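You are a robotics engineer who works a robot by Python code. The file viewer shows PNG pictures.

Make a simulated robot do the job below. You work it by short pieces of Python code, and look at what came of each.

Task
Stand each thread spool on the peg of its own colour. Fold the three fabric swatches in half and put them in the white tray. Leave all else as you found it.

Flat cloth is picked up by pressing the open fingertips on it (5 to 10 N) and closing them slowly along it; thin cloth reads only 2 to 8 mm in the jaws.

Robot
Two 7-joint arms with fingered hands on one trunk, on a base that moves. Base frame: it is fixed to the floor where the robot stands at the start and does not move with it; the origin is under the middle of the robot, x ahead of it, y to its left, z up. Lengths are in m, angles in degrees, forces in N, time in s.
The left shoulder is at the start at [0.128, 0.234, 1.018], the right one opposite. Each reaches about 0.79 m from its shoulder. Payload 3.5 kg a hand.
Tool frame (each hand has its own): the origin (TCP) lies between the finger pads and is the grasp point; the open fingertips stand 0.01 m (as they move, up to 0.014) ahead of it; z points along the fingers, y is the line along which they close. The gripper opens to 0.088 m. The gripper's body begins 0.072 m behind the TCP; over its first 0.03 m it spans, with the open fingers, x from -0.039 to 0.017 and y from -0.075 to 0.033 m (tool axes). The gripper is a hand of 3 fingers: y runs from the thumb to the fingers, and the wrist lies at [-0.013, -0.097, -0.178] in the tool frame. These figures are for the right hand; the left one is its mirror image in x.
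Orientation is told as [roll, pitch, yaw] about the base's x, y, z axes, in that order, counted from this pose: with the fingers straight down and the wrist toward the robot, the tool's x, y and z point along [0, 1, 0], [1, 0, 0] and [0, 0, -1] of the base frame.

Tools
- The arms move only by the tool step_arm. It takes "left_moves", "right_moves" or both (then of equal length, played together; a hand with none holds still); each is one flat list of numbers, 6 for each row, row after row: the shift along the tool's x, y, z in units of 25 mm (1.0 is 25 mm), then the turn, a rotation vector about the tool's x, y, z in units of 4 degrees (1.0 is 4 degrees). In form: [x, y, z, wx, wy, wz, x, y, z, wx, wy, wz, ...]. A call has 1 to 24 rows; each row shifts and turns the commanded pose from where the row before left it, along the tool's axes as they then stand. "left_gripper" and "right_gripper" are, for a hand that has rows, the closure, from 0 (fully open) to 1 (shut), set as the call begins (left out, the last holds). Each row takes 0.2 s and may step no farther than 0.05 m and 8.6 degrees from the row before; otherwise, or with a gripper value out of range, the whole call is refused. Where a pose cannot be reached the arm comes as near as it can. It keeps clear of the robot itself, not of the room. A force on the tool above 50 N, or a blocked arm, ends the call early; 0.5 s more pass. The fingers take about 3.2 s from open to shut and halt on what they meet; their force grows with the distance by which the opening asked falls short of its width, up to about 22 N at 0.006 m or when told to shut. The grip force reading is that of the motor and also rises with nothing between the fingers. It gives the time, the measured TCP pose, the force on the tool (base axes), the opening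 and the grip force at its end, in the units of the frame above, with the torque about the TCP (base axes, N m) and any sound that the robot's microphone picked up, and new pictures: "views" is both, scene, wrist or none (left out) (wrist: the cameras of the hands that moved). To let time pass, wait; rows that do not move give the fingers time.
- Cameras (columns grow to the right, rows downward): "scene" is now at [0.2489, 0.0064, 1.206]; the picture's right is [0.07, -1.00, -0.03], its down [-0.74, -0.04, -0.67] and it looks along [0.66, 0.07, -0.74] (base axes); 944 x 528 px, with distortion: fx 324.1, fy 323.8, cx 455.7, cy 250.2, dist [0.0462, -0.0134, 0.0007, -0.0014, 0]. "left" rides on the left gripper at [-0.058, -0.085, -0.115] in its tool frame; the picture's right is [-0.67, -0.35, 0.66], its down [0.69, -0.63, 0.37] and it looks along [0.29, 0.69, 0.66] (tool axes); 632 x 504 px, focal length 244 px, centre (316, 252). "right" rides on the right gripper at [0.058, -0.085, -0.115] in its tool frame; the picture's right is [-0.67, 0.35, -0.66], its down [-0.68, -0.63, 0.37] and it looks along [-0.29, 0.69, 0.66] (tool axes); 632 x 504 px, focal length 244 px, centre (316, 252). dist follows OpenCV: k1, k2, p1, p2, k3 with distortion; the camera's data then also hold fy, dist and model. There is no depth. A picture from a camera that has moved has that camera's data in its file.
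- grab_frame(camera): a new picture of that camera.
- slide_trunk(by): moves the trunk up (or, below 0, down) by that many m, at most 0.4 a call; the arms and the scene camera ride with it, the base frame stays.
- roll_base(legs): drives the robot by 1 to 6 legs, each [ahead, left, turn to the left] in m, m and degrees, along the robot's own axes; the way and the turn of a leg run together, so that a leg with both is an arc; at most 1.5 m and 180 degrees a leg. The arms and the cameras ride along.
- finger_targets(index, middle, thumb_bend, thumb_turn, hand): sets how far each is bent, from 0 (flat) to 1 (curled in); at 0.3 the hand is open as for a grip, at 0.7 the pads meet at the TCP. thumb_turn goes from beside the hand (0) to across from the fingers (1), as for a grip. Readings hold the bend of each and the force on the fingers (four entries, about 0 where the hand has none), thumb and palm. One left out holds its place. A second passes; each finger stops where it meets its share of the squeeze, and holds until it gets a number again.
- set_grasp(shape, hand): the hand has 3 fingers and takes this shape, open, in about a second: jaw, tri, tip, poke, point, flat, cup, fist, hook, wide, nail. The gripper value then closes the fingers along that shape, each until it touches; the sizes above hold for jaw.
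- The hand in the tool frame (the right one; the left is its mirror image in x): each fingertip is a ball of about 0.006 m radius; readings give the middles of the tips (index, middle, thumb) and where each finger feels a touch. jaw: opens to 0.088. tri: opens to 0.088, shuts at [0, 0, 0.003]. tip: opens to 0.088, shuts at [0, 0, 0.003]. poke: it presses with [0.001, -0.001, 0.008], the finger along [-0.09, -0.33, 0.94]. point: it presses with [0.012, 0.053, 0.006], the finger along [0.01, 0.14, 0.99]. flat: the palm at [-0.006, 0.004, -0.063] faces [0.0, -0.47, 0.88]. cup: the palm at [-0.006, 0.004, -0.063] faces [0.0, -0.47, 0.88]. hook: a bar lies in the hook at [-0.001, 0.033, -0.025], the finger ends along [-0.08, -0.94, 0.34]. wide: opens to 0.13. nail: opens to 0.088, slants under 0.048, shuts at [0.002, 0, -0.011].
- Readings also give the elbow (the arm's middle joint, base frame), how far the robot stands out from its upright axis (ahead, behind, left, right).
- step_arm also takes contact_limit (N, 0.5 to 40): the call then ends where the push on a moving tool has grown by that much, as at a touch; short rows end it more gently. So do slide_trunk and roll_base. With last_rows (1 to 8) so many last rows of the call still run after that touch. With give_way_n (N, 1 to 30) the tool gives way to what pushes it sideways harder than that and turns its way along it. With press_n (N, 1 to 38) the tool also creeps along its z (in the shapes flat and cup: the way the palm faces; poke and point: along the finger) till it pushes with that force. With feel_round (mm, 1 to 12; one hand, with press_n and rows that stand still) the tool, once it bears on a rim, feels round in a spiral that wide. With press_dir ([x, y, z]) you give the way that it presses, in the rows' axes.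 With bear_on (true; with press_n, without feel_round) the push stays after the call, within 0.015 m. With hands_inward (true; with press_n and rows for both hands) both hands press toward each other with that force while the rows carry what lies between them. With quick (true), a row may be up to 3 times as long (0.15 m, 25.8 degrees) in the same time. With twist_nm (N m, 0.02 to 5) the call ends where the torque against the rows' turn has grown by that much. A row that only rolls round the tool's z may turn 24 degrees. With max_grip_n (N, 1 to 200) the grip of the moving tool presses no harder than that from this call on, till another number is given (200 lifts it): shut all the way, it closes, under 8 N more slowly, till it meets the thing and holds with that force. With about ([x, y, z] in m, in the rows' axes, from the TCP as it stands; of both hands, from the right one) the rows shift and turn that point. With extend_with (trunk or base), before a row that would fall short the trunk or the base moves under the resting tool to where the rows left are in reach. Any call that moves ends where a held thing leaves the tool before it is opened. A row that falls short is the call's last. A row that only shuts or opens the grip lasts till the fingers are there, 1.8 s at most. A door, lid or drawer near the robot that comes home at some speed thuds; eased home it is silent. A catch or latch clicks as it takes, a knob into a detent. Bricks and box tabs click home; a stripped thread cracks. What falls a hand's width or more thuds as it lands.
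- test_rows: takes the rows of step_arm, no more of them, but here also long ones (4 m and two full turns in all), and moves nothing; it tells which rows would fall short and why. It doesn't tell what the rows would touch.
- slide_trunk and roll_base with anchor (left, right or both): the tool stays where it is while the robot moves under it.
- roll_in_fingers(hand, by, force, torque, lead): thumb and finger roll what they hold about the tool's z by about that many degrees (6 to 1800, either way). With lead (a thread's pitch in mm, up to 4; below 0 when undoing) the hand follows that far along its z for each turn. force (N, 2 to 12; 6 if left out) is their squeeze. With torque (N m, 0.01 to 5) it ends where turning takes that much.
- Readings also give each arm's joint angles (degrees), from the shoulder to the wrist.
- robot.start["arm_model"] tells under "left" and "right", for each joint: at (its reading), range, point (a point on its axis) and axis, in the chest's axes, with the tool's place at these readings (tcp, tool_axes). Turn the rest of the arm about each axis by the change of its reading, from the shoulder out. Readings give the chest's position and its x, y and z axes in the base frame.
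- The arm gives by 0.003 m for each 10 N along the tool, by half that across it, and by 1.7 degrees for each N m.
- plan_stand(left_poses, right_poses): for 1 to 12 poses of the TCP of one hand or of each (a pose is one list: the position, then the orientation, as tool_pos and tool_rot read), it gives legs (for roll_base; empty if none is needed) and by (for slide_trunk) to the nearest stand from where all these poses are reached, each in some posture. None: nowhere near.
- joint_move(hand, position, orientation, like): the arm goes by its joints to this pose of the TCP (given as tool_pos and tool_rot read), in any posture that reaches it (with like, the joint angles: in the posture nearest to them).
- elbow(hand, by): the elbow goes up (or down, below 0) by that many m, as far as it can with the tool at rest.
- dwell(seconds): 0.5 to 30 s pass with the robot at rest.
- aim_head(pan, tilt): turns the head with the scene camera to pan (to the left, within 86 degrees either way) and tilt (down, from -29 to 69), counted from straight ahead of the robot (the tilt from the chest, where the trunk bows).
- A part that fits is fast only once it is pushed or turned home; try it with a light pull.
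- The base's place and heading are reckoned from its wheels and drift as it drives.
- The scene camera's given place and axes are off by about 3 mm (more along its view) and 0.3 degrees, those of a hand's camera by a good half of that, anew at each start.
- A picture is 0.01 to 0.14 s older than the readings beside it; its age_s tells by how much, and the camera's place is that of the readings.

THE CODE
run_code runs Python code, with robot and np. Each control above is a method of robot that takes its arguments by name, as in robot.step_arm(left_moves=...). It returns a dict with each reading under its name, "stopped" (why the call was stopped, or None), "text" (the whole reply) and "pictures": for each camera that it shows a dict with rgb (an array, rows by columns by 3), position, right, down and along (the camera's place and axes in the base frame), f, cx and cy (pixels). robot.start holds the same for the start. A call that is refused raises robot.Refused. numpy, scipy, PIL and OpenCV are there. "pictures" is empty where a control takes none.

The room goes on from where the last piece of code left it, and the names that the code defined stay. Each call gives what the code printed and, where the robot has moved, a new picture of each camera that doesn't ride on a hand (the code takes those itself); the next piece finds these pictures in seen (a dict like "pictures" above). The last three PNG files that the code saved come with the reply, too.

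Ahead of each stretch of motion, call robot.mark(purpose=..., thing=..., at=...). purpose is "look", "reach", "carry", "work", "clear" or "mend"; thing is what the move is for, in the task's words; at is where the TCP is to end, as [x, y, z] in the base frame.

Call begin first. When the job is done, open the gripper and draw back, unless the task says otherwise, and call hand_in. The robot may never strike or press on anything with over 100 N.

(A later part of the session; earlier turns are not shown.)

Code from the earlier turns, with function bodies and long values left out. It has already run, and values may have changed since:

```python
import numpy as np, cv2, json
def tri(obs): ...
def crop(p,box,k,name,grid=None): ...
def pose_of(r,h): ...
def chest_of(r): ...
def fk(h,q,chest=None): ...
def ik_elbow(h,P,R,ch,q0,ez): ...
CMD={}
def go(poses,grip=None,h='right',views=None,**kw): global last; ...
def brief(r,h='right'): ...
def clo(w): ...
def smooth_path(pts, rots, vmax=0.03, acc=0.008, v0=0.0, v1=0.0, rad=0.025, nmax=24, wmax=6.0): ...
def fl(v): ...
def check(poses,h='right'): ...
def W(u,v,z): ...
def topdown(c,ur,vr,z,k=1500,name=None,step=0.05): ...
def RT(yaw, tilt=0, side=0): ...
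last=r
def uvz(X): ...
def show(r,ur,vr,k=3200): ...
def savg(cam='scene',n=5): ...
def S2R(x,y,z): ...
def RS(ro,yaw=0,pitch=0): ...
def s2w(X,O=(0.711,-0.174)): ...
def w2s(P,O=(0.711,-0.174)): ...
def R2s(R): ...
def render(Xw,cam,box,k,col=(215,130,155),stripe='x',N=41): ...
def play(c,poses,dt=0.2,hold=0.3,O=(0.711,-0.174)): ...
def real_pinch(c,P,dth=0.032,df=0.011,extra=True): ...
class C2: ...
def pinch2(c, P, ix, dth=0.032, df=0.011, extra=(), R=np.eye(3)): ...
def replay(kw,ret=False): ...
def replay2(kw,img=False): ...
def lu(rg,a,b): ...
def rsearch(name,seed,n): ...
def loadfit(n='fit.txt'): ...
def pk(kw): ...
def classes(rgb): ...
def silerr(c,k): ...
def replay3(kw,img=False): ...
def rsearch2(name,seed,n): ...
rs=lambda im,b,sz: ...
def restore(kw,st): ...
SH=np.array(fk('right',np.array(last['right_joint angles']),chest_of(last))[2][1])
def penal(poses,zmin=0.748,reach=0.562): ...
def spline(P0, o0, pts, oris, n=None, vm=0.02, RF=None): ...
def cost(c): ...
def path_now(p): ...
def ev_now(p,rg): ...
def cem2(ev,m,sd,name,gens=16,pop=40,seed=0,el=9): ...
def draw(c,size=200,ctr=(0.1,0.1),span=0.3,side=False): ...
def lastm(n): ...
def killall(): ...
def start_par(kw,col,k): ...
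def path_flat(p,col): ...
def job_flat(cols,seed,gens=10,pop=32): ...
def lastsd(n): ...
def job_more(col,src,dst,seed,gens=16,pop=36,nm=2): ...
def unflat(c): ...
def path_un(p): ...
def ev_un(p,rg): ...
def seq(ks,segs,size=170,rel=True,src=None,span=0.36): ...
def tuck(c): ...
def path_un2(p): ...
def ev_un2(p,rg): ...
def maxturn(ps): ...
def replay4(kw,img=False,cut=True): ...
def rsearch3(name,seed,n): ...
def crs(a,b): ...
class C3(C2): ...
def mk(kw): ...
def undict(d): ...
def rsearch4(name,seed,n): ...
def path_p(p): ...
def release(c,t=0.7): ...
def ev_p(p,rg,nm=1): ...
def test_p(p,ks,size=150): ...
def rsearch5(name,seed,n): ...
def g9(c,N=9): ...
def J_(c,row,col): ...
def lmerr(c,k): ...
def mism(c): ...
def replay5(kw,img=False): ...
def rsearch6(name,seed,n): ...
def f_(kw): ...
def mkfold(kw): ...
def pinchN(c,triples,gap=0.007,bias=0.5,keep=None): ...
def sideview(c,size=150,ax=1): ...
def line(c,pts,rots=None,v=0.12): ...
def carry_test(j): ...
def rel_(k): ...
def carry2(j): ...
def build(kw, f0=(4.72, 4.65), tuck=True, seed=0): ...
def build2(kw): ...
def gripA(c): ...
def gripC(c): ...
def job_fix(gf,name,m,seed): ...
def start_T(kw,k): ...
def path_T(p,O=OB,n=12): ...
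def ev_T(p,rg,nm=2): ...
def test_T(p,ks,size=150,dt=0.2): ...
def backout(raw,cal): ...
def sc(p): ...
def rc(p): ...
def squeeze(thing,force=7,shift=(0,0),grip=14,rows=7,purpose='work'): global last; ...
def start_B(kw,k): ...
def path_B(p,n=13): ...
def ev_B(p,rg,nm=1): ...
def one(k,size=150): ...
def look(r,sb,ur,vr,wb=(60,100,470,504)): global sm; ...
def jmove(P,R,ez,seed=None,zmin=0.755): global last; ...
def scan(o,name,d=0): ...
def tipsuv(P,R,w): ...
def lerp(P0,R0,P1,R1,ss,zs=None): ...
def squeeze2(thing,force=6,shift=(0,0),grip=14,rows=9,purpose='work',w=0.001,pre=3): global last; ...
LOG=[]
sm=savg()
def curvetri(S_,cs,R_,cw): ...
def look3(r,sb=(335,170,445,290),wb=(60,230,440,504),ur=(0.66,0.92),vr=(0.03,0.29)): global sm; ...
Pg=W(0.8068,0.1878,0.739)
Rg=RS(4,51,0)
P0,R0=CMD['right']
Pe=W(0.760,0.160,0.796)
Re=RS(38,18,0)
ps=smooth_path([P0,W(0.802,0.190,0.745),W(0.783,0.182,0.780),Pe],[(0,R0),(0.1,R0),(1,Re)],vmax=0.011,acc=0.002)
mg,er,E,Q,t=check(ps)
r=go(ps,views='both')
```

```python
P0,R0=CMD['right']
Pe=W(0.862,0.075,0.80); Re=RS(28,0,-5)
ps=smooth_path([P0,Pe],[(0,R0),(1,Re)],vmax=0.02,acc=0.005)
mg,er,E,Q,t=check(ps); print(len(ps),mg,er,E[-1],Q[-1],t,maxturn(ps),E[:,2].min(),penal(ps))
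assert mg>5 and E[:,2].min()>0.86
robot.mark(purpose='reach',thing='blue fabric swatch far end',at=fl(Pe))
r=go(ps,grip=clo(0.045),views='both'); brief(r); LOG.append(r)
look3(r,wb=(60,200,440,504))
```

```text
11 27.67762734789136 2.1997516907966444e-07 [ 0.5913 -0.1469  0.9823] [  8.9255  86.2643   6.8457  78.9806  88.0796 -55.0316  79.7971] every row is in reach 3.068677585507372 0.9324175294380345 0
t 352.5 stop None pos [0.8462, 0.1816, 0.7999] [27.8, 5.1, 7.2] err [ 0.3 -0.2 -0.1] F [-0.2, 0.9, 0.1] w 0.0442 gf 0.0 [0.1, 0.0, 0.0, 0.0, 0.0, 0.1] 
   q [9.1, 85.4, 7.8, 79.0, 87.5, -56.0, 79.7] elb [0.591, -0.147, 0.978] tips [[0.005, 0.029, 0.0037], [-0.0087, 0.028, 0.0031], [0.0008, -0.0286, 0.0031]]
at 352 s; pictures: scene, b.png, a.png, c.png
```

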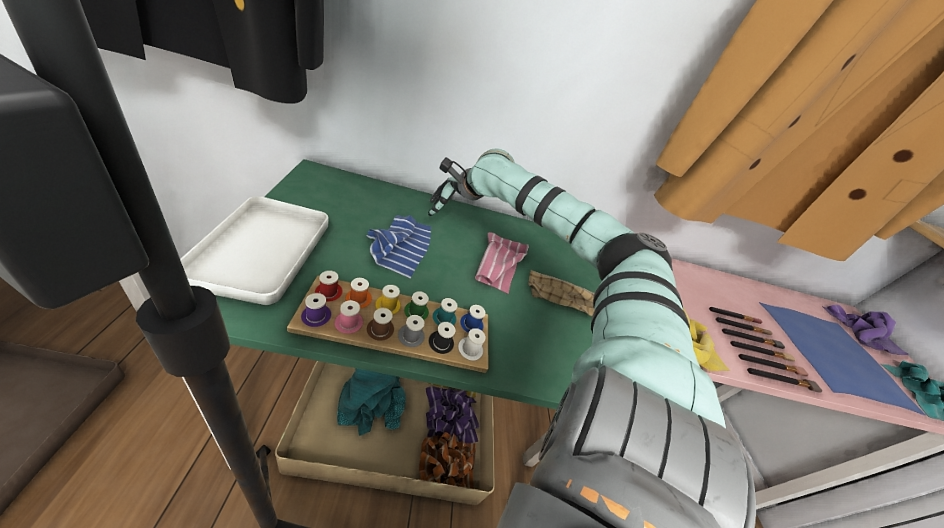

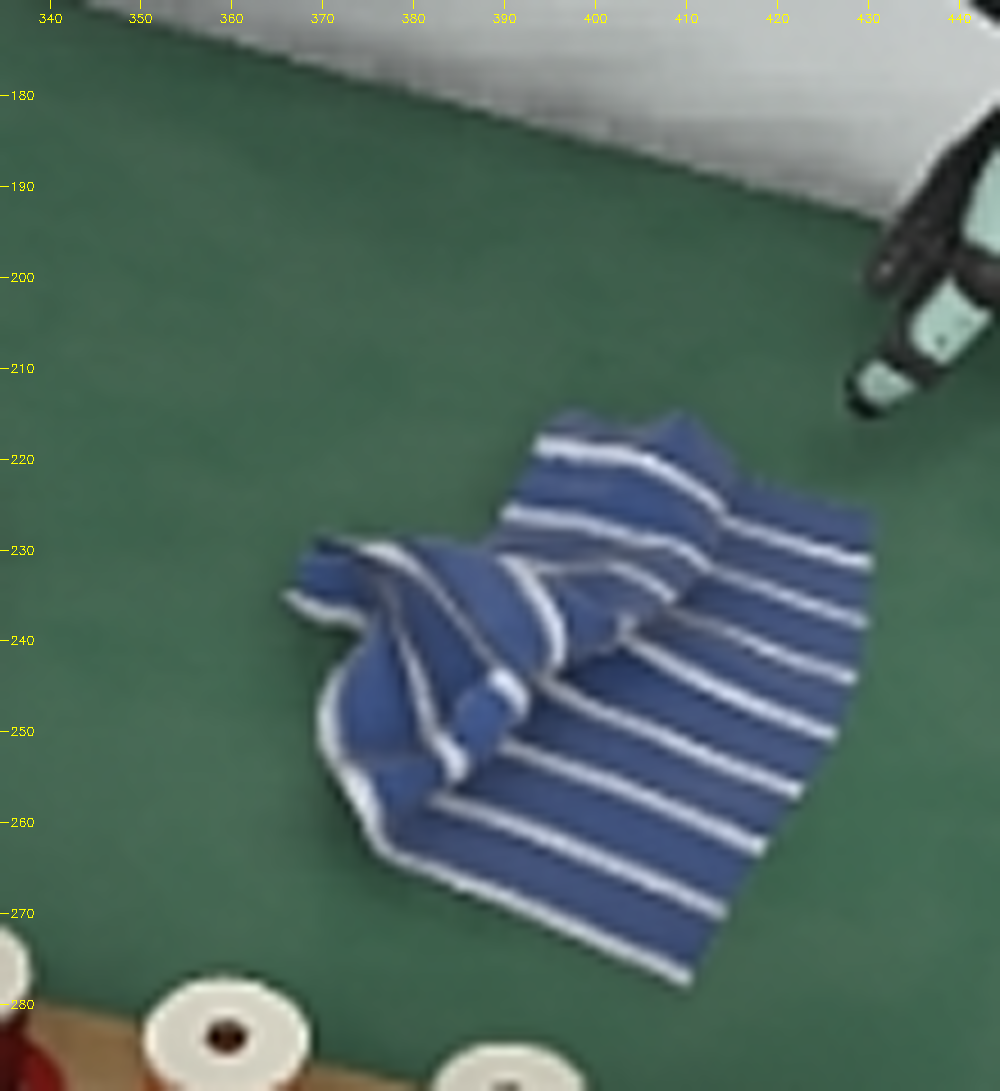

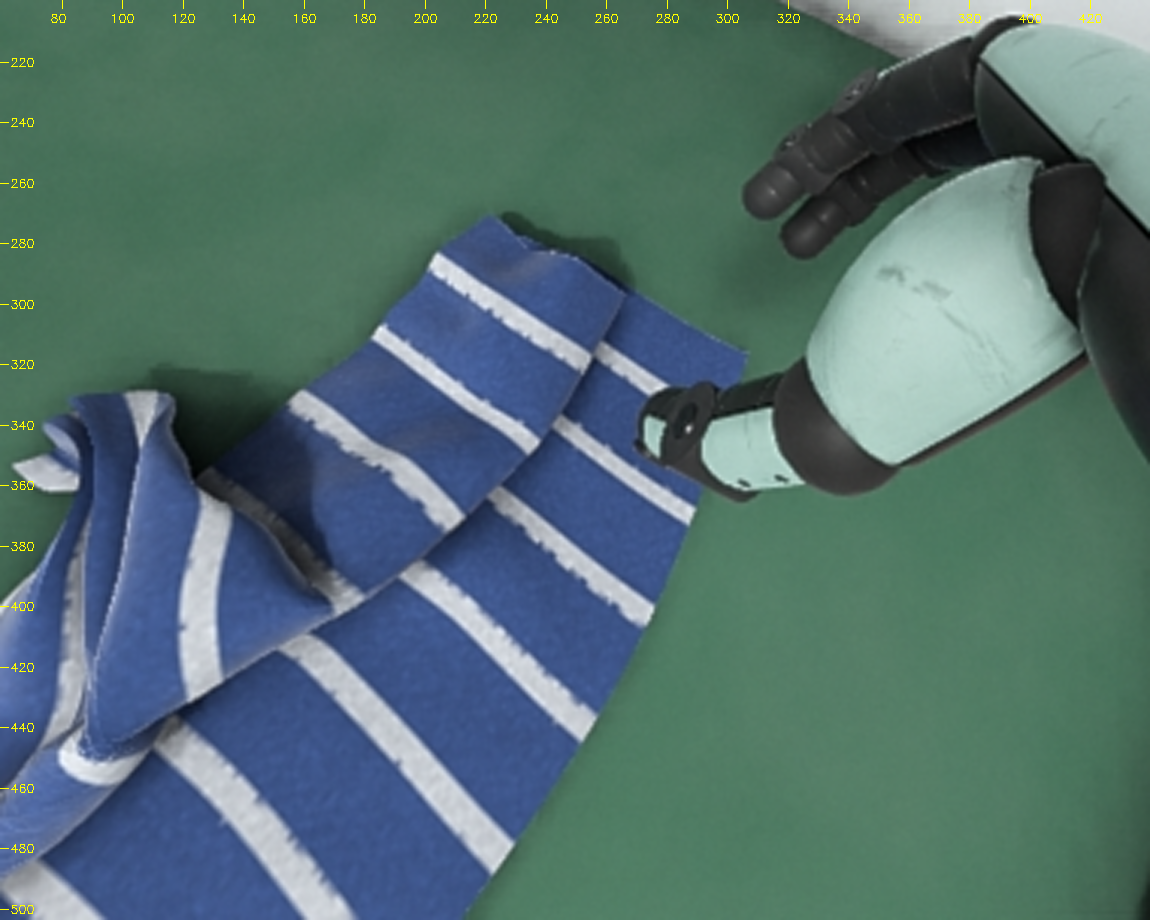

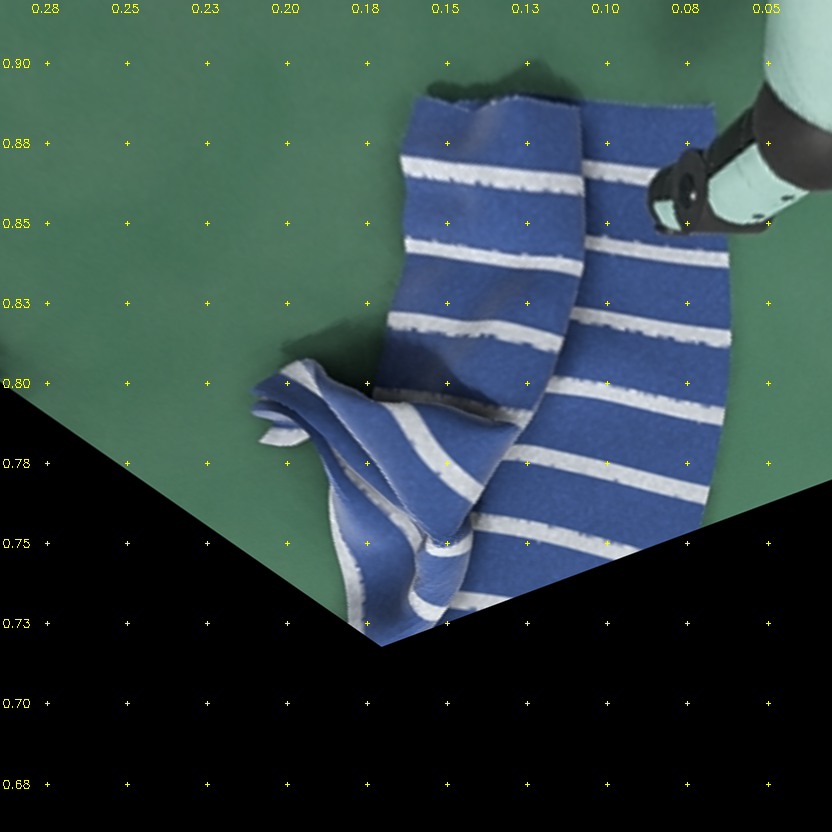

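```python
wm=savg('right'); A_=LOG[-2]['pictures']['right']
crop(wm,(20,300,200,504),5,'a.png',10); crop(A_,(230,270,360,430),6.5,'c.png',10); crop(sm,(358,218,408,270),19,'b.png',5)
```

```text
at 352 s; pictures: a.png, c.png, b.png
```

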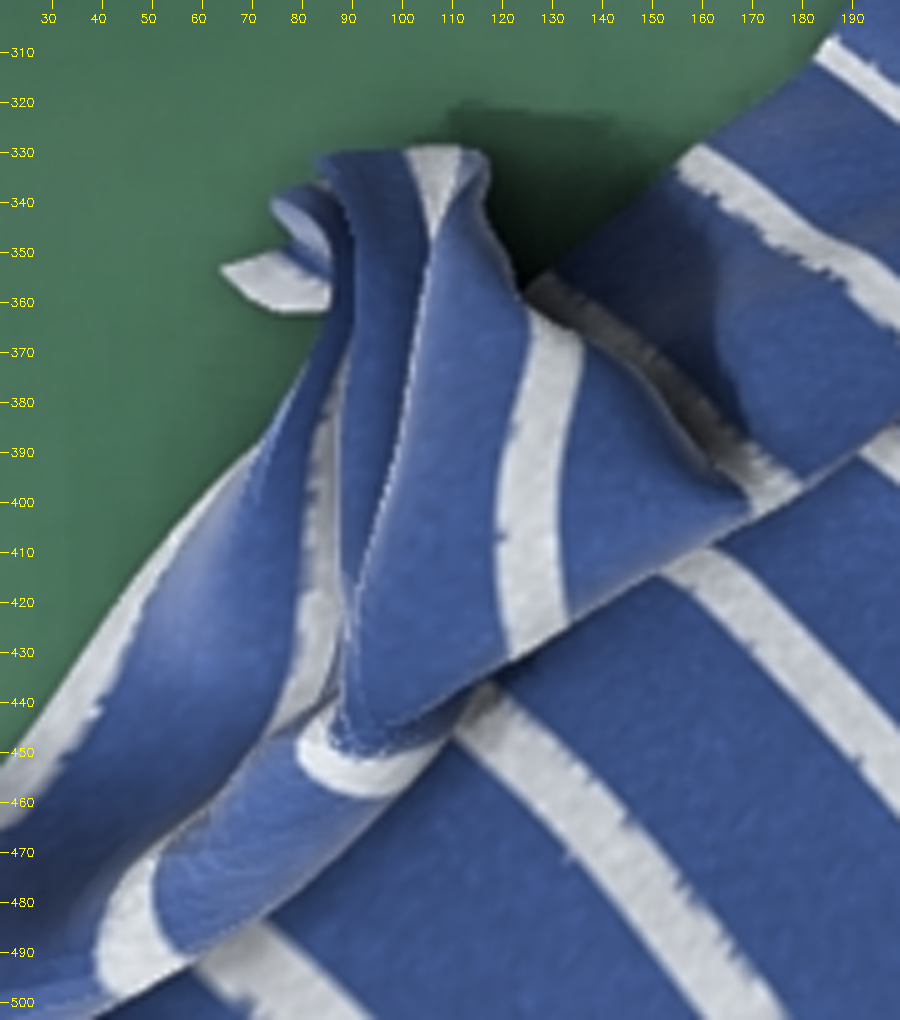

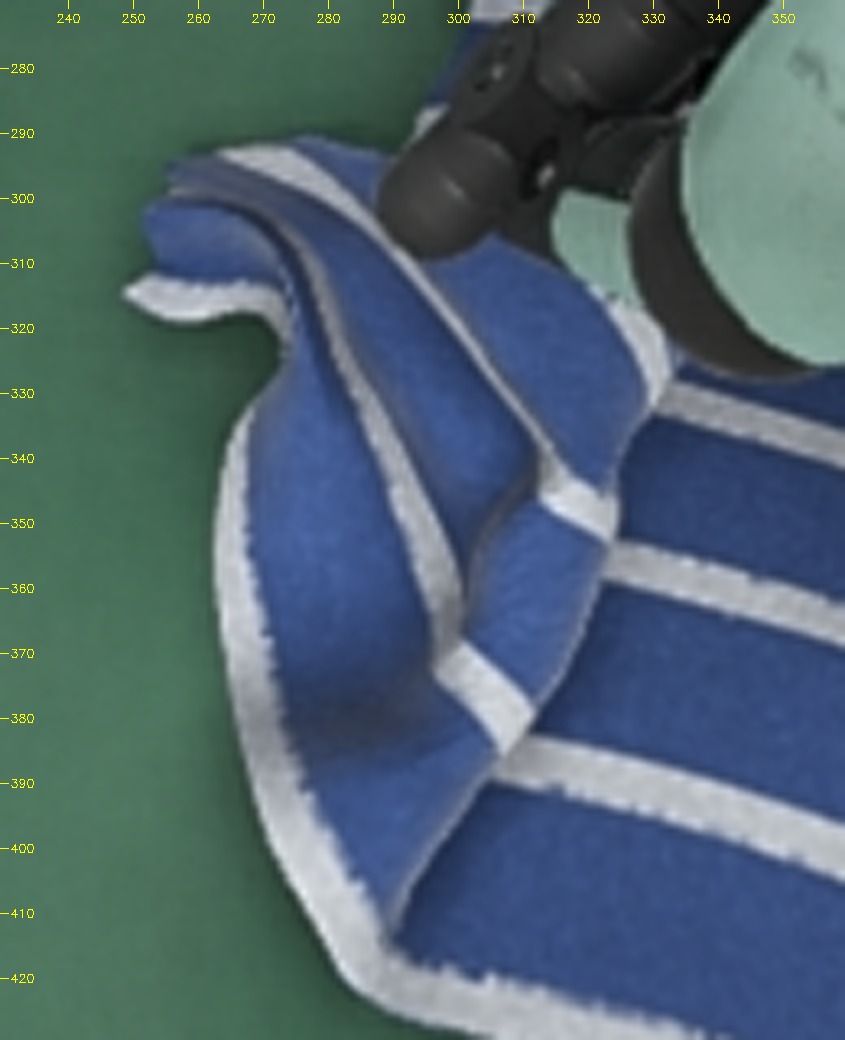

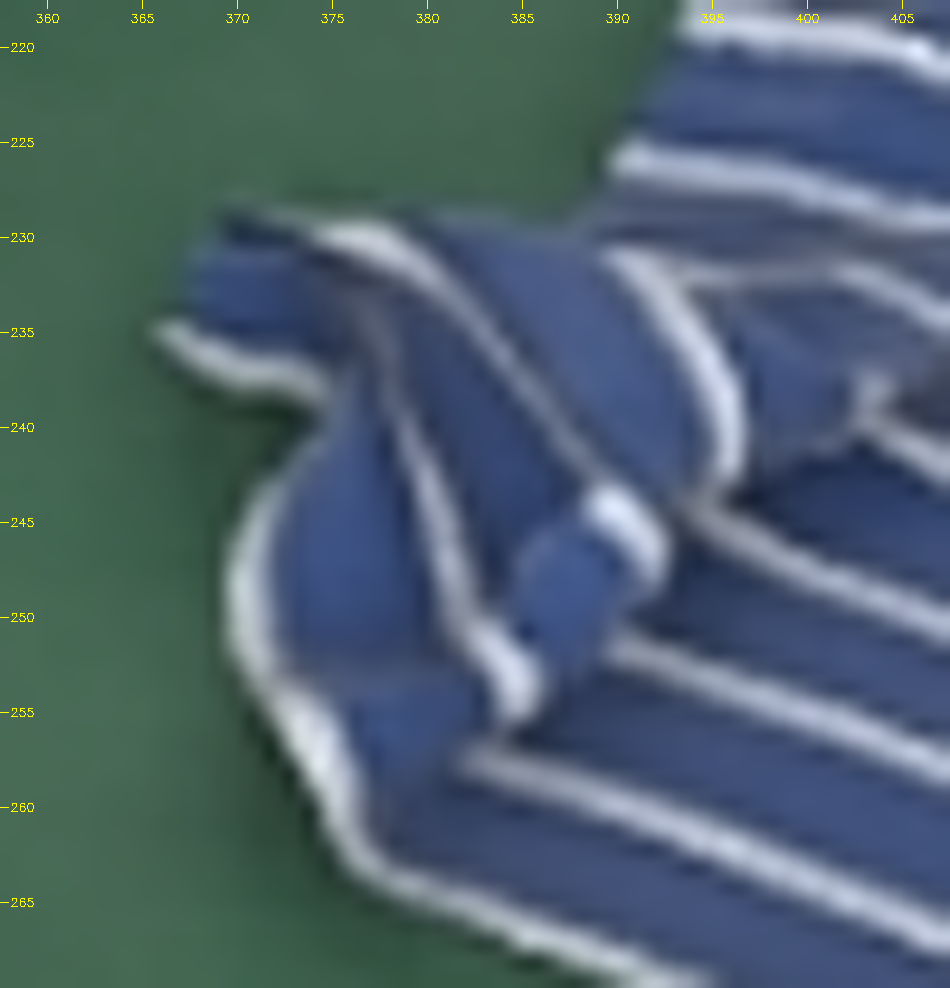

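```python
S_=sc(sm); R_=rc(wm); A2=rc(A_)
def T3(nm,*o):
    X,e=tri([(c,np.array(p,float)) for c,p in o]); print(nm,np.round(uvz(X),4),np.round([np.linalg.norm(x) for x in e],1)); return uvz(X)
T3('D',(S_,(365.7,234.8)),(R_,(63.5,353)),(A2,(248.5,314.5)))
T3('notch',(R_,(74,340)),(A2,(251.5,302)))
T3('s7?',(R_,(83,331)),(A2,(255,295)),(S_,(369,229)))
T3('s6 end',(R_,(106,329)),(A2,(268,292.5)),(S_,(376,229.5)))
T3('s5 top',(R_,(130,364)),(S_,(390.5,231)))
T3('s6 ridge',(R_,(86,451)),(A2,(315,345)),(S_,(389.3,243.7)))
T3('s7 ridge',(R_,(46,477)),(A2,(298.5,371)),(S_,(383.3,251.5)))
T3('s4 end',(R_,(127,356)),(S_,(384,231)))
T3('s2 end',(R_,(184,309)),(S_,(390,226)),(A2,(302,272)))
T3('s1 end',(R_,(202.5,286)),(S_,(393.7,218.5)),(A2,(307,252)))
T3('C',(R_,(222,271.5)),(A2,(310,241)))
T3('near edge kink',(A2,(273,319)),(S_,(374.5,238.3)))
T3('M',(A2,(285,421)),(S_,(377,263)))
```

```text
D [0.7825 0.2055 0.7275] [0.2 0.5 0.7]
notch [0.7912 0.2037 0.7343] [0.7 0.5]
s7? [0.7978 0.203  0.7345] [1.  1.3 0.4]
s6 end [0.8043 0.1911 0.733 ] [3.  1.  1.3]
s5 top [0.7934 0.1551 0.7472] [1.7 0.5]
s6 ridge [0.7532 0.1462 0.7434] [3.7 1.5 0.4]
s7 ridge [0.7366 0.1561 0.7332] [2.8 2.5 0.7]
s4 end [0.7973 0.1676 0.7378] [2.7 0.8]
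s2 end [0.8437 0.1634 0.7208] [0.4 0.1 0.4]
s1 end [0.865  0.1602 0.7302] [0.4 0.2 0.4]
C [0.8873 0.1572 0.7269] [0.5 0.4]
near edge kink [0.7839 0.1848 0.722 ] [0.9 0.4]
M [0.7094 0.1617 0.7206] [2.1 0.7]
at 352 s; pictures: none, as the robot has not moved
```

```python
print(SH, uvz(SH))
sm=savg(n=8)
crop(sm,(465,220,545,300),12,'a.png',10); topdown(sc(sm),(0.66,0.94),(-0.28,0.0),0.722,3200,'b.png',step=0.025);
```

```text
[ 0.3024 -0.0605  1.0068] [ 0.2925 -0.0976  1.0068]
at 352 s; pictures: a.png, b.png
```

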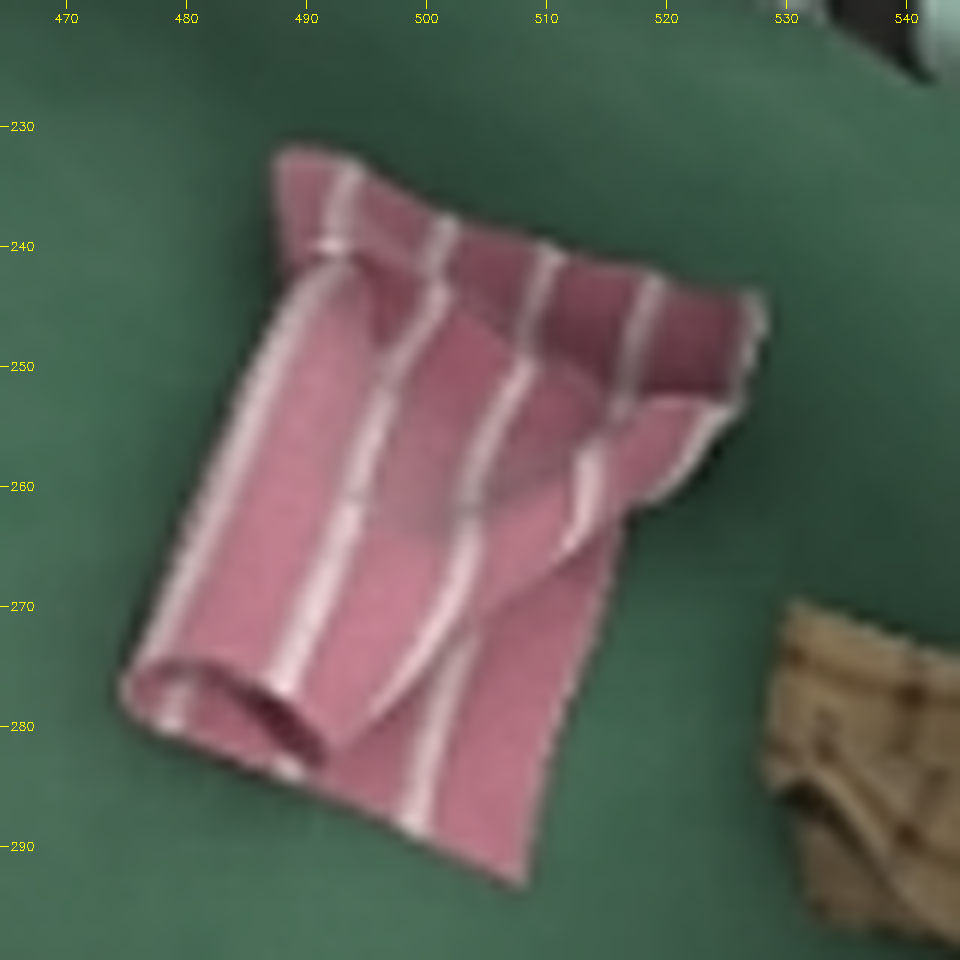

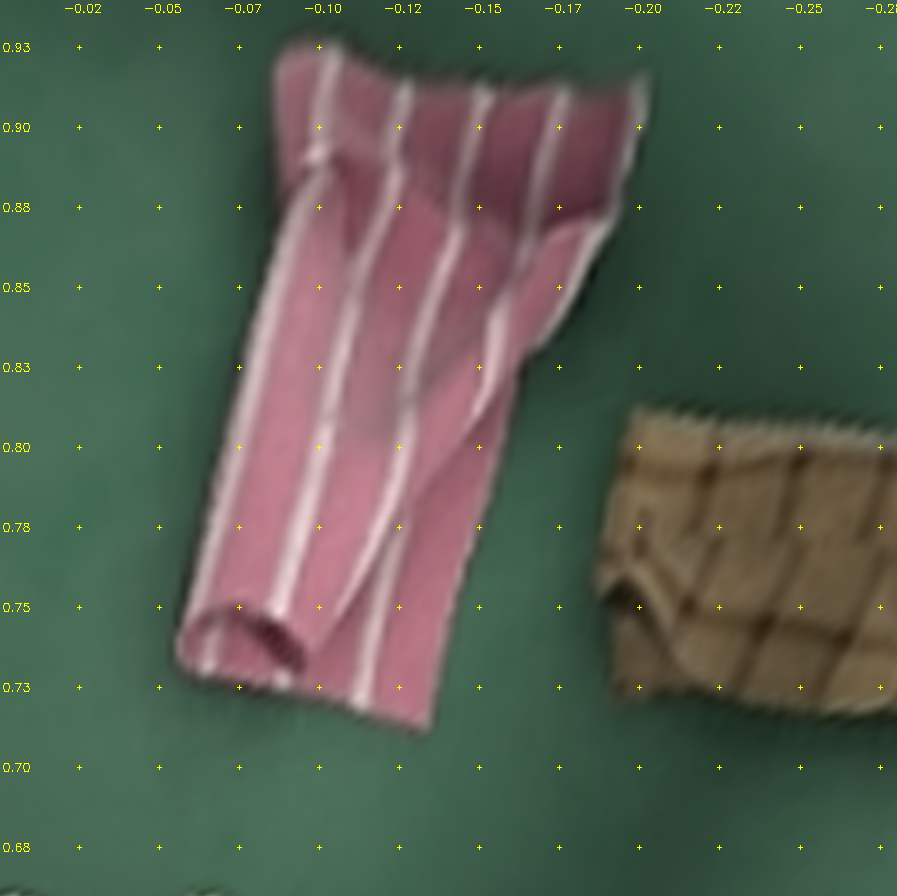

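```python
def jplan(P,R,ez,seed=None):
    ch=chest_of(last); q0=np.array(last['right_joint angles']); q,e=ik_elbow('right',P,R,ch,q0 if seed is None else np.array(seed,float),ez)
    out=[fk('right',q0+(q-q0)*t_,ch) for t_ in np.linspace(0,1,9)]
    print('err',round(e,4),'q',q.round(0)); print(np.round([np.r_[uvz(o[0]),uvz(o[2][3])] for o in out],3))
Pe=W(0.868,-0.180,0.785); Re=RT(-8)
jplan(Pe,Re,0.90)
P0,R0=CMD['right']; ps=smooth_path([P0,Pe],[(0,R0),(1,Re)],vmax=0.035,acc=0.008)
mg,er,E,Q,t=check(ps); print(len(ps),mg,er,E[-1],Q[-1],t)
```

```text
err 0.0 q [ -7.  64.  48.  80.  68. -89.  60.]
[[ 0.86   0.072  0.804  0.568 -0.22   0.978]
 [ 0.864  0.054  0.801  0.564 -0.226  0.967]
 [ 0.868  0.032  0.799  0.559 -0.232  0.956]
 [ 0.872  0.006  0.796  0.553 -0.239  0.945]
 [ 0.875 -0.024  0.794  0.546 -0.246  0.935]
 [ 0.877 -0.058  0.791  0.538 -0.254  0.925]
 [ 0.877 -0.096  0.789  0.529 -0.263  0.916]
 [ 0.874 -0.136  0.787  0.519 -0.271  0.908]
 [ 0.868 -0.18   0.785  0.509 -0.28   0.9  ]]
12 33.571077937056366 2.3203601628330238e-07 [ 0.5461 -0.2403  1.0021] [-32.4289  79.9553  41.6511  78.9986  80.2496 -65.8542  67.7412] every row is in reach
at 352 s; pictures: scene
```

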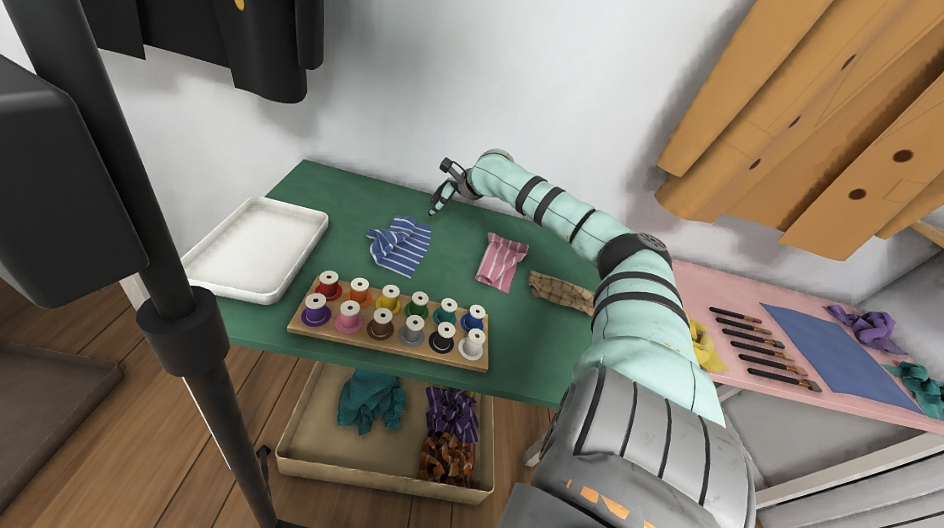

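```python
Pe=W(0.868,-0.186,0.792); Re=RT(-8)
robot.mark(purpose='reach',thing='pink fabric swatch far corner',at=fl(Pe))
r=jmove(Pe,Re,0.905); brief(r)
wm=savg('right',3); sm=savg()
crop(wm,(60,130,460,504),2.7,'a.png',20); topdown(rc(wm),(0.70,0.94),(-0.26,-0.02),0.725,3400,'c.png',step=0.025); crop(sm,(455,200,555,300),9,'b.png',10);
```

```text
t 354.0 stop None pos [0.8849, -0.0769, 0.7919] [0.2, 0.1, -0.8] err [ 0.5 -0.5 -0.1] F [0.2, 0.6, -0.7] w 0.0442 gf 0.2 [0.0, 0.0, 0.0, 0.0, 0.1, 0.0] 
   q [-9.3, 64.6, 50.6, 80.1, 70.2, -88.6, 59.9] elb [0.538, -0.222, 0.907] tips [[0.005, 0.029, 0.0037], [-0.0087, 0.028, 0.0031], [0.0008, -0.0286, 0.0031]]
at 354 s; pictures: scene, a.png, c.png, b.png
```

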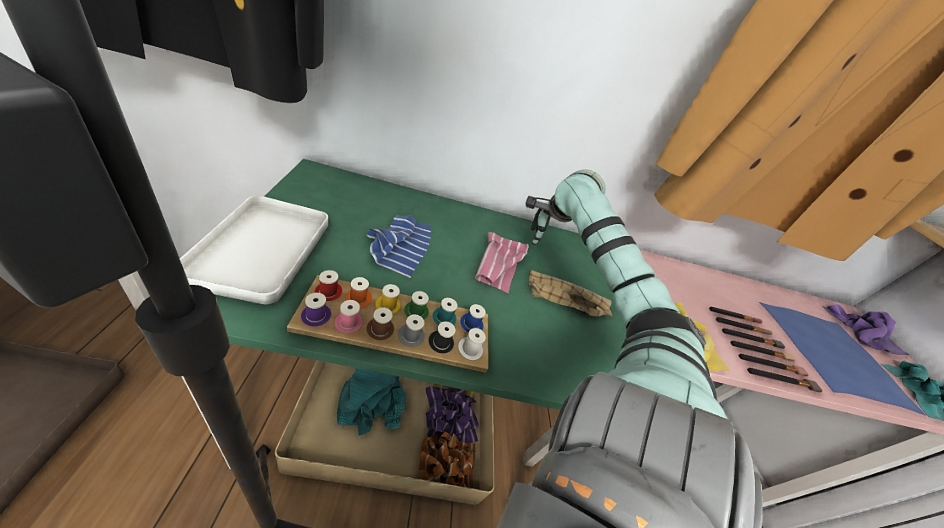

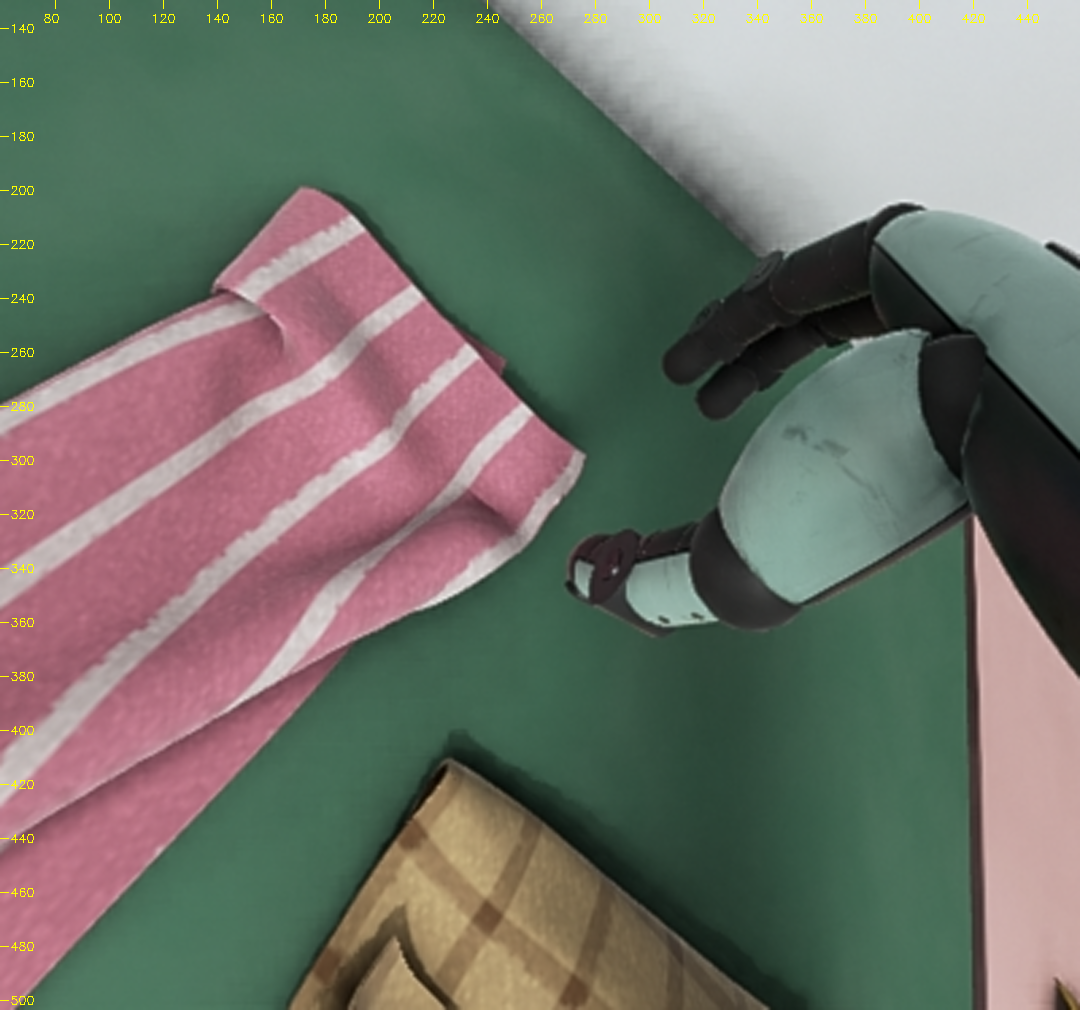

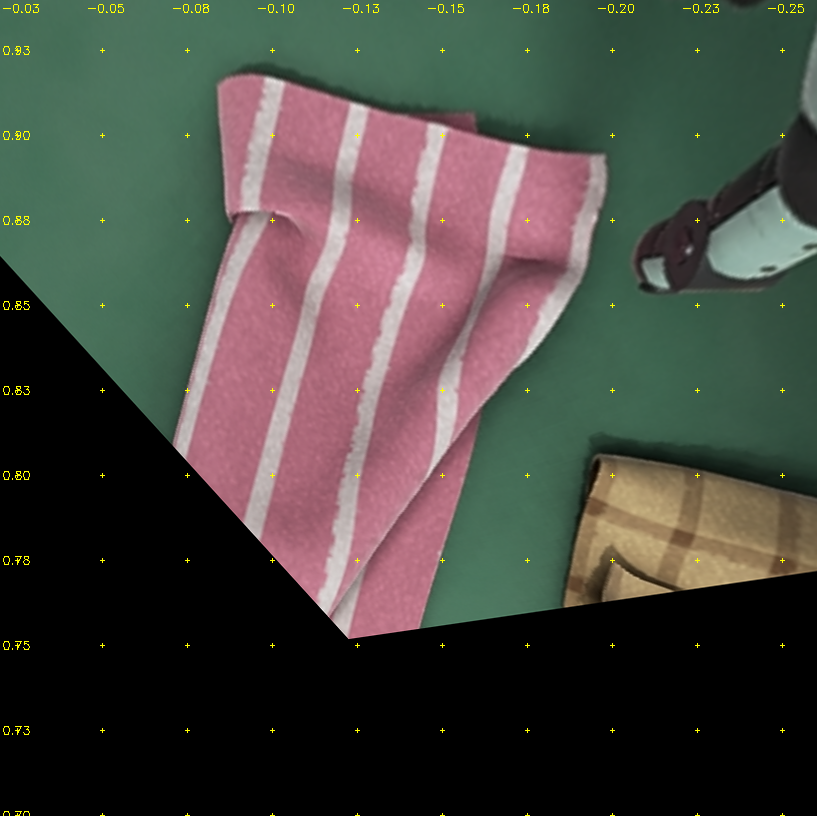

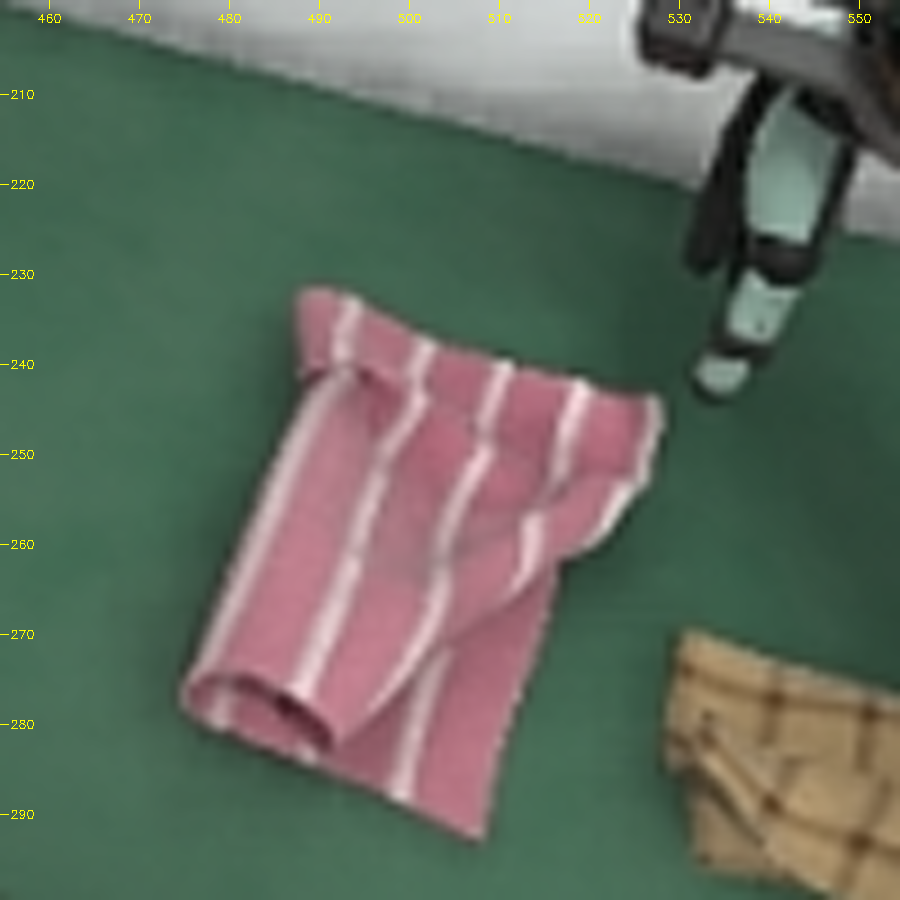

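```python
S_=sc(sm); R_=rc(wm)
T3('corner',(S_,(527.6,243.3)),(R_,(276,297.5)))
T3('s7 far',(S_,(519.3,241.7)),(R_,(254.5,281.5)))
T3('s6 far',(S_,(510.7,239.6)),(R_,(235,260.5)))
T3('s5 far',(S_,(502.3,237.3)),(R_,(214,237.5)))
T3('s4 far',(S_,(493.8,232.6)),(R_,(191.5,211.5)))
T3('edge kink',(S_,(525.5,253)),(R_,(253,329)))
T3('edge tuck',(S_,(520.5,259.5)),(R_,(218,354)))
T3('fold kink',(S_,(492,241)),(R_,(149,240)))
for nm,cs,cw in [('s7',[(519.3,241.7),(518,247),(517,252),(515,255),(513.5,258),(513.8,262),(511.5,266)],[(254.5,281.5),(240,295),(230,308),(215,321),(198,336),(180,355),(165,376),(152,388)]),
  ('s6',[(510.7,239.6),(509,245),(508.3,249),(506,253),(504,258),(503.5,263),(503,268),(500,274),(496,278)],[(235,260.5),(215,277),(203,292),(180,307),(150,332),(125,358),(95,383),(70,412)]),
  ('s5',[(502.3,237.3),(501,242),(501,245),(498,249),(496,254),(493,263),(488,277)],[(214,237.5),(192,255),(175,271),(150,285),(110,314),(70,341)])]:
    print(nm); print(curvetri(S_,cs,R_,cw).round(3))
```

```text
corner [ 0.8831 -0.1874  0.7459] [0.1 0.4]
s7 far [ 0.8869 -0.167   0.7414] [0.3 0.9]
s6 far [ 0.8976 -0.1472  0.7332] [0.3 1.1]
s5 far [ 0.9075 -0.1255  0.7268] [0.1 0.2]
s4 far [ 0.9128 -0.1006  0.7307] [0.  0.2]
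edge kink [ 0.8579 -0.1854  0.7328] [0.4 1.3]
edge tuck [ 0.8336 -0.1719  0.7272] [0.4 1.4]
fold kink [ 0.8744 -0.0945  0.7309] [0.1 0.8]
s7
[[ 0.915 -0.183  0.692  0.   ]
 [ 0.869 -0.162  0.746  0.   ]
 [ 0.865 -0.165  0.727  0.   ]
 [ 0.837 -0.149  0.772  0.   ]
 [ 0.836 -0.154  0.733  0.   ]
 [ 0.82  -0.148  0.747  0.   ]
 [ 0.806 -0.141  0.779  0.   ]
 [ 0.8   -0.136  0.792  0.   ]]
s6
[[ 0.909 -0.151  0.714  0.   ]
 [ 0.88  -0.143  0.726  0.   ]
 [ 0.887 -0.149  0.673  0.   ]
 [ 0.845 -0.134  0.739  0.   ]
 [ 0.829 -0.13   0.72   0.2  ]
 [ 0.812 -0.127  0.722  0.   ]
 [ 0.797 -0.122  0.733  0.   ]
 [ 0.784 -0.122  0.73   0.   ]]
s5
[[ 0.908 -0.126  0.727  0.4  ]
 [ 0.883 -0.12   0.729  0.   ]
 [ 0.865 -0.118  0.733  0.   ]
 [ 0.853 -0.112  0.723  0.   ]
 [ 0.828 -0.106  0.723  0.   ]
 [ 0.809 -0.101  0.728  0.1  ]]
at 354 s; pictures: none, as the robot has not moved
```

```python
P0,R0=CMD['right']
Pg=W(0.8755,-0.1755,0.739); Rg=RT(-8)
print(tipsuv(Pg,Rg,0.045))
ps=lerp(P0,R0,Pg,Rg,[0.2,0.5,0.8,0.96,1,1,1],[0.06,0.22,0.44,0.66,0.84,0.96,1])
mg,er,E,Q,t=check(ps); print(len(ps),mg,er,E[-1],Q[-1],t,maxturn(ps),E[:,2].min(),penal(ps))
assert mg>5 and E[:,2].min()>0.84
robot.mark(purpose='reach',thing='pink fabric swatch far corner',at=fl(Pg))
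r=go(ps,views='both'); brief(r); LOG.append(r)
show(r,(0.77,0.94),(-0.24,-0.07),k=4800); crop(r['pictures']['right'],(160,160,420,420),4,'a.png',20)
print(np.round([uvz(np.array(r['right_tool_pos'])+pose_of(r,'right')[1]@np.array(t)) for t in r['right_fingertips']],4))
```

```text
[array([ 0.9039, -0.1744,  0.736 ]), array([ 0.9025, -0.1884,  0.736 ]), array([ 0.8473, -0.1715,  0.737 ])]
7 57.25764899186 6.409901554093328e-08 [ 0.5373 -0.2084  0.8865] [ -4.827   61.9653  43.0047  76.2277  63.5178 -81.146   58.3242] every row is in reach 0.0 0.8865107147092759 0
t 355.8 stop None pos [0.8911, -0.0658, 0.7386] [0.2, 0.1, -0.9] err [ 0.6 -0.7 -0.4] F [0.0, -0.5, -0.2] w 0.0442 gf 0.1 [0.0, 0.0, 0.0, 0.0, 0.1, 0.0] 
   q [-4.9, 61.9, 43.1, 75.9, 63.6, -80.6, 58.0] elb [0.537, -0.208, 0.887] tips [[0.005, 0.029, 0.0037], [-0.0087, 0.028, 0.0031], [0.0008, -0.0286, 0.0031]]
[[ 0.9054 -0.1754  0.7349]
 [ 0.9025 -0.1888  0.7354]
 [ 0.8478 -0.1715  0.7356]]
at 356 s; pictures: scene, c.png, b.png, a.png
```

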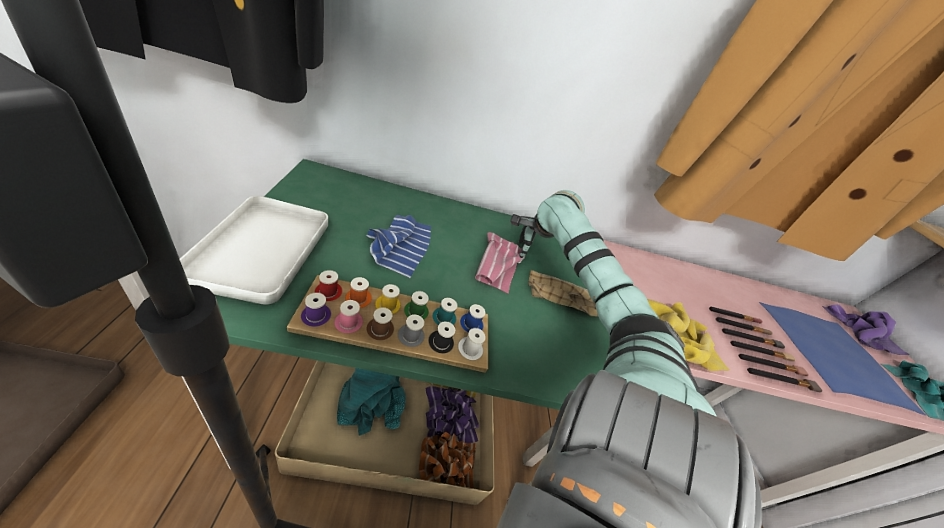

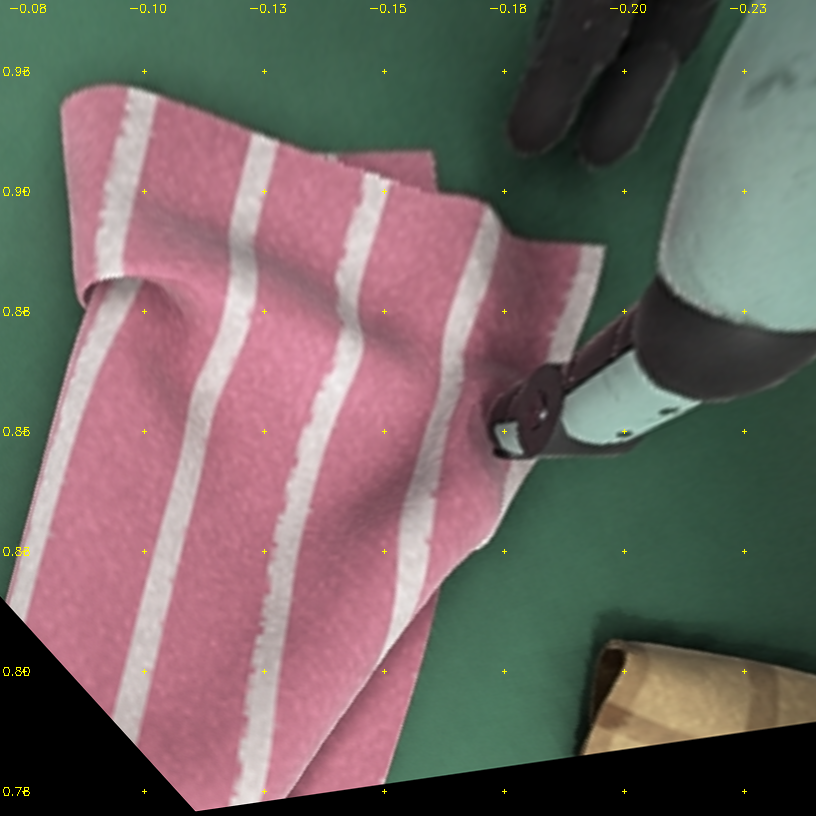

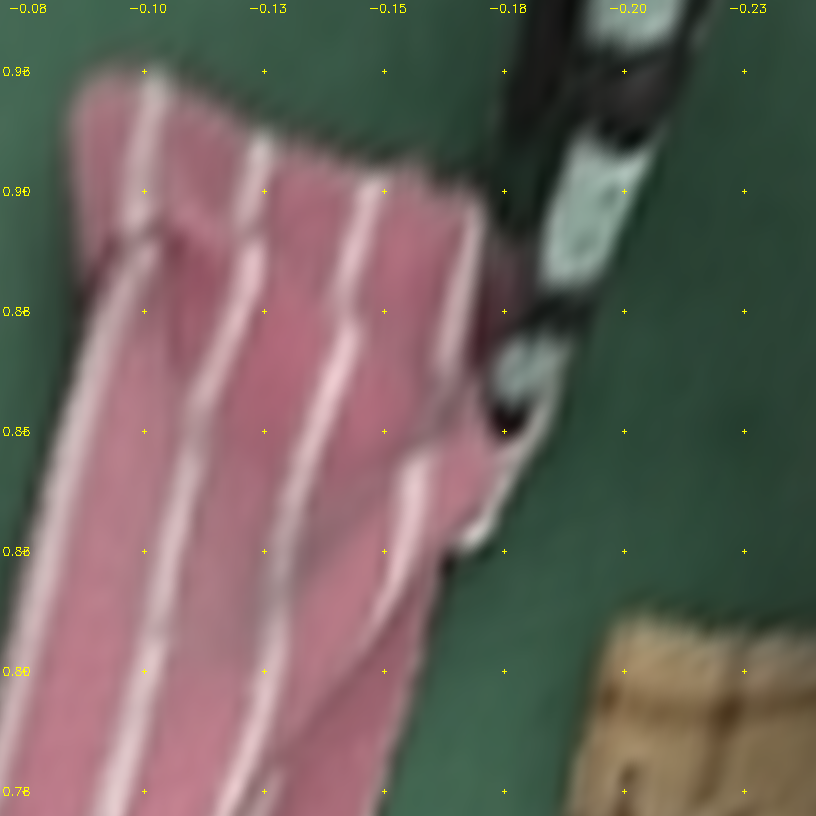

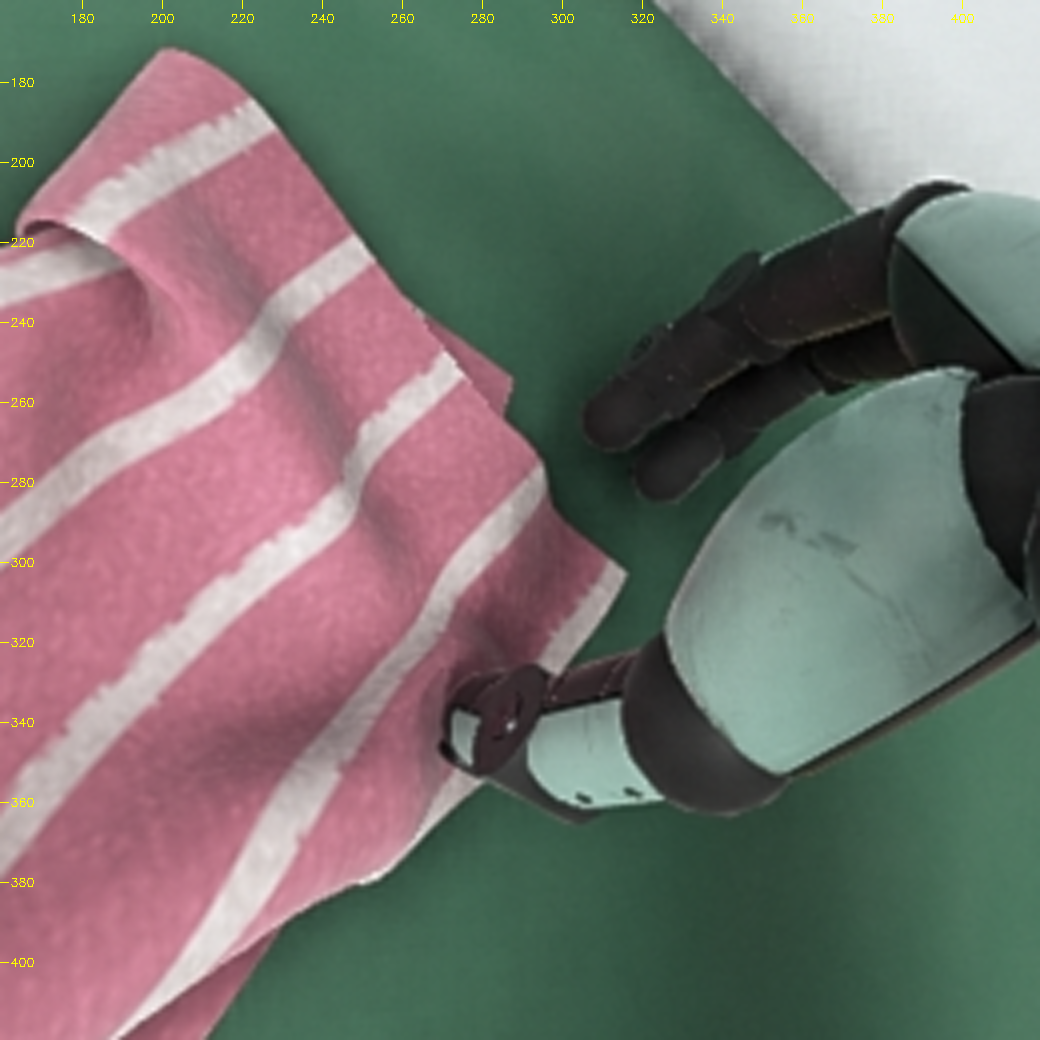

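```python
r=squeeze2('pink fabric swatch far corner',force=5.5,shift=(-0.002,0.0),rows=9,w=0.0,grip=15); LOG.append(r)
show(r,(0.77,0.94),(-0.24,-0.07),k=4800); crop(r['pictures']['right'],(160,160,420,420),4,'a.png',20);
```

```text
pressed at z 0.7326 [0.1, -0.1, 0.0]
t 360.9 stop None pos [0.8876, -0.0654, 0.7307] [0.1, 0.1, -0.8] err [0.  0.  2.4] F [-3.8, 0.0, 5.0] w 0.0 gf 15.1 [0.1, 0.0, 0.0, 0.0, 0.0, 0.1] 
   q [-4.8, 61.1, 42.4, 76.0, 62.7, -79.7, 57.9] elb [0.534, -0.208, 0.882] tips [[0.0063, -0.0021, 0.0028], [-0.0087, -0.0029, 0.0014], [-0.0001, -0.0112, 0.0034]]
at 361 s; pictures: scene, c.png, b.png, a.png
```

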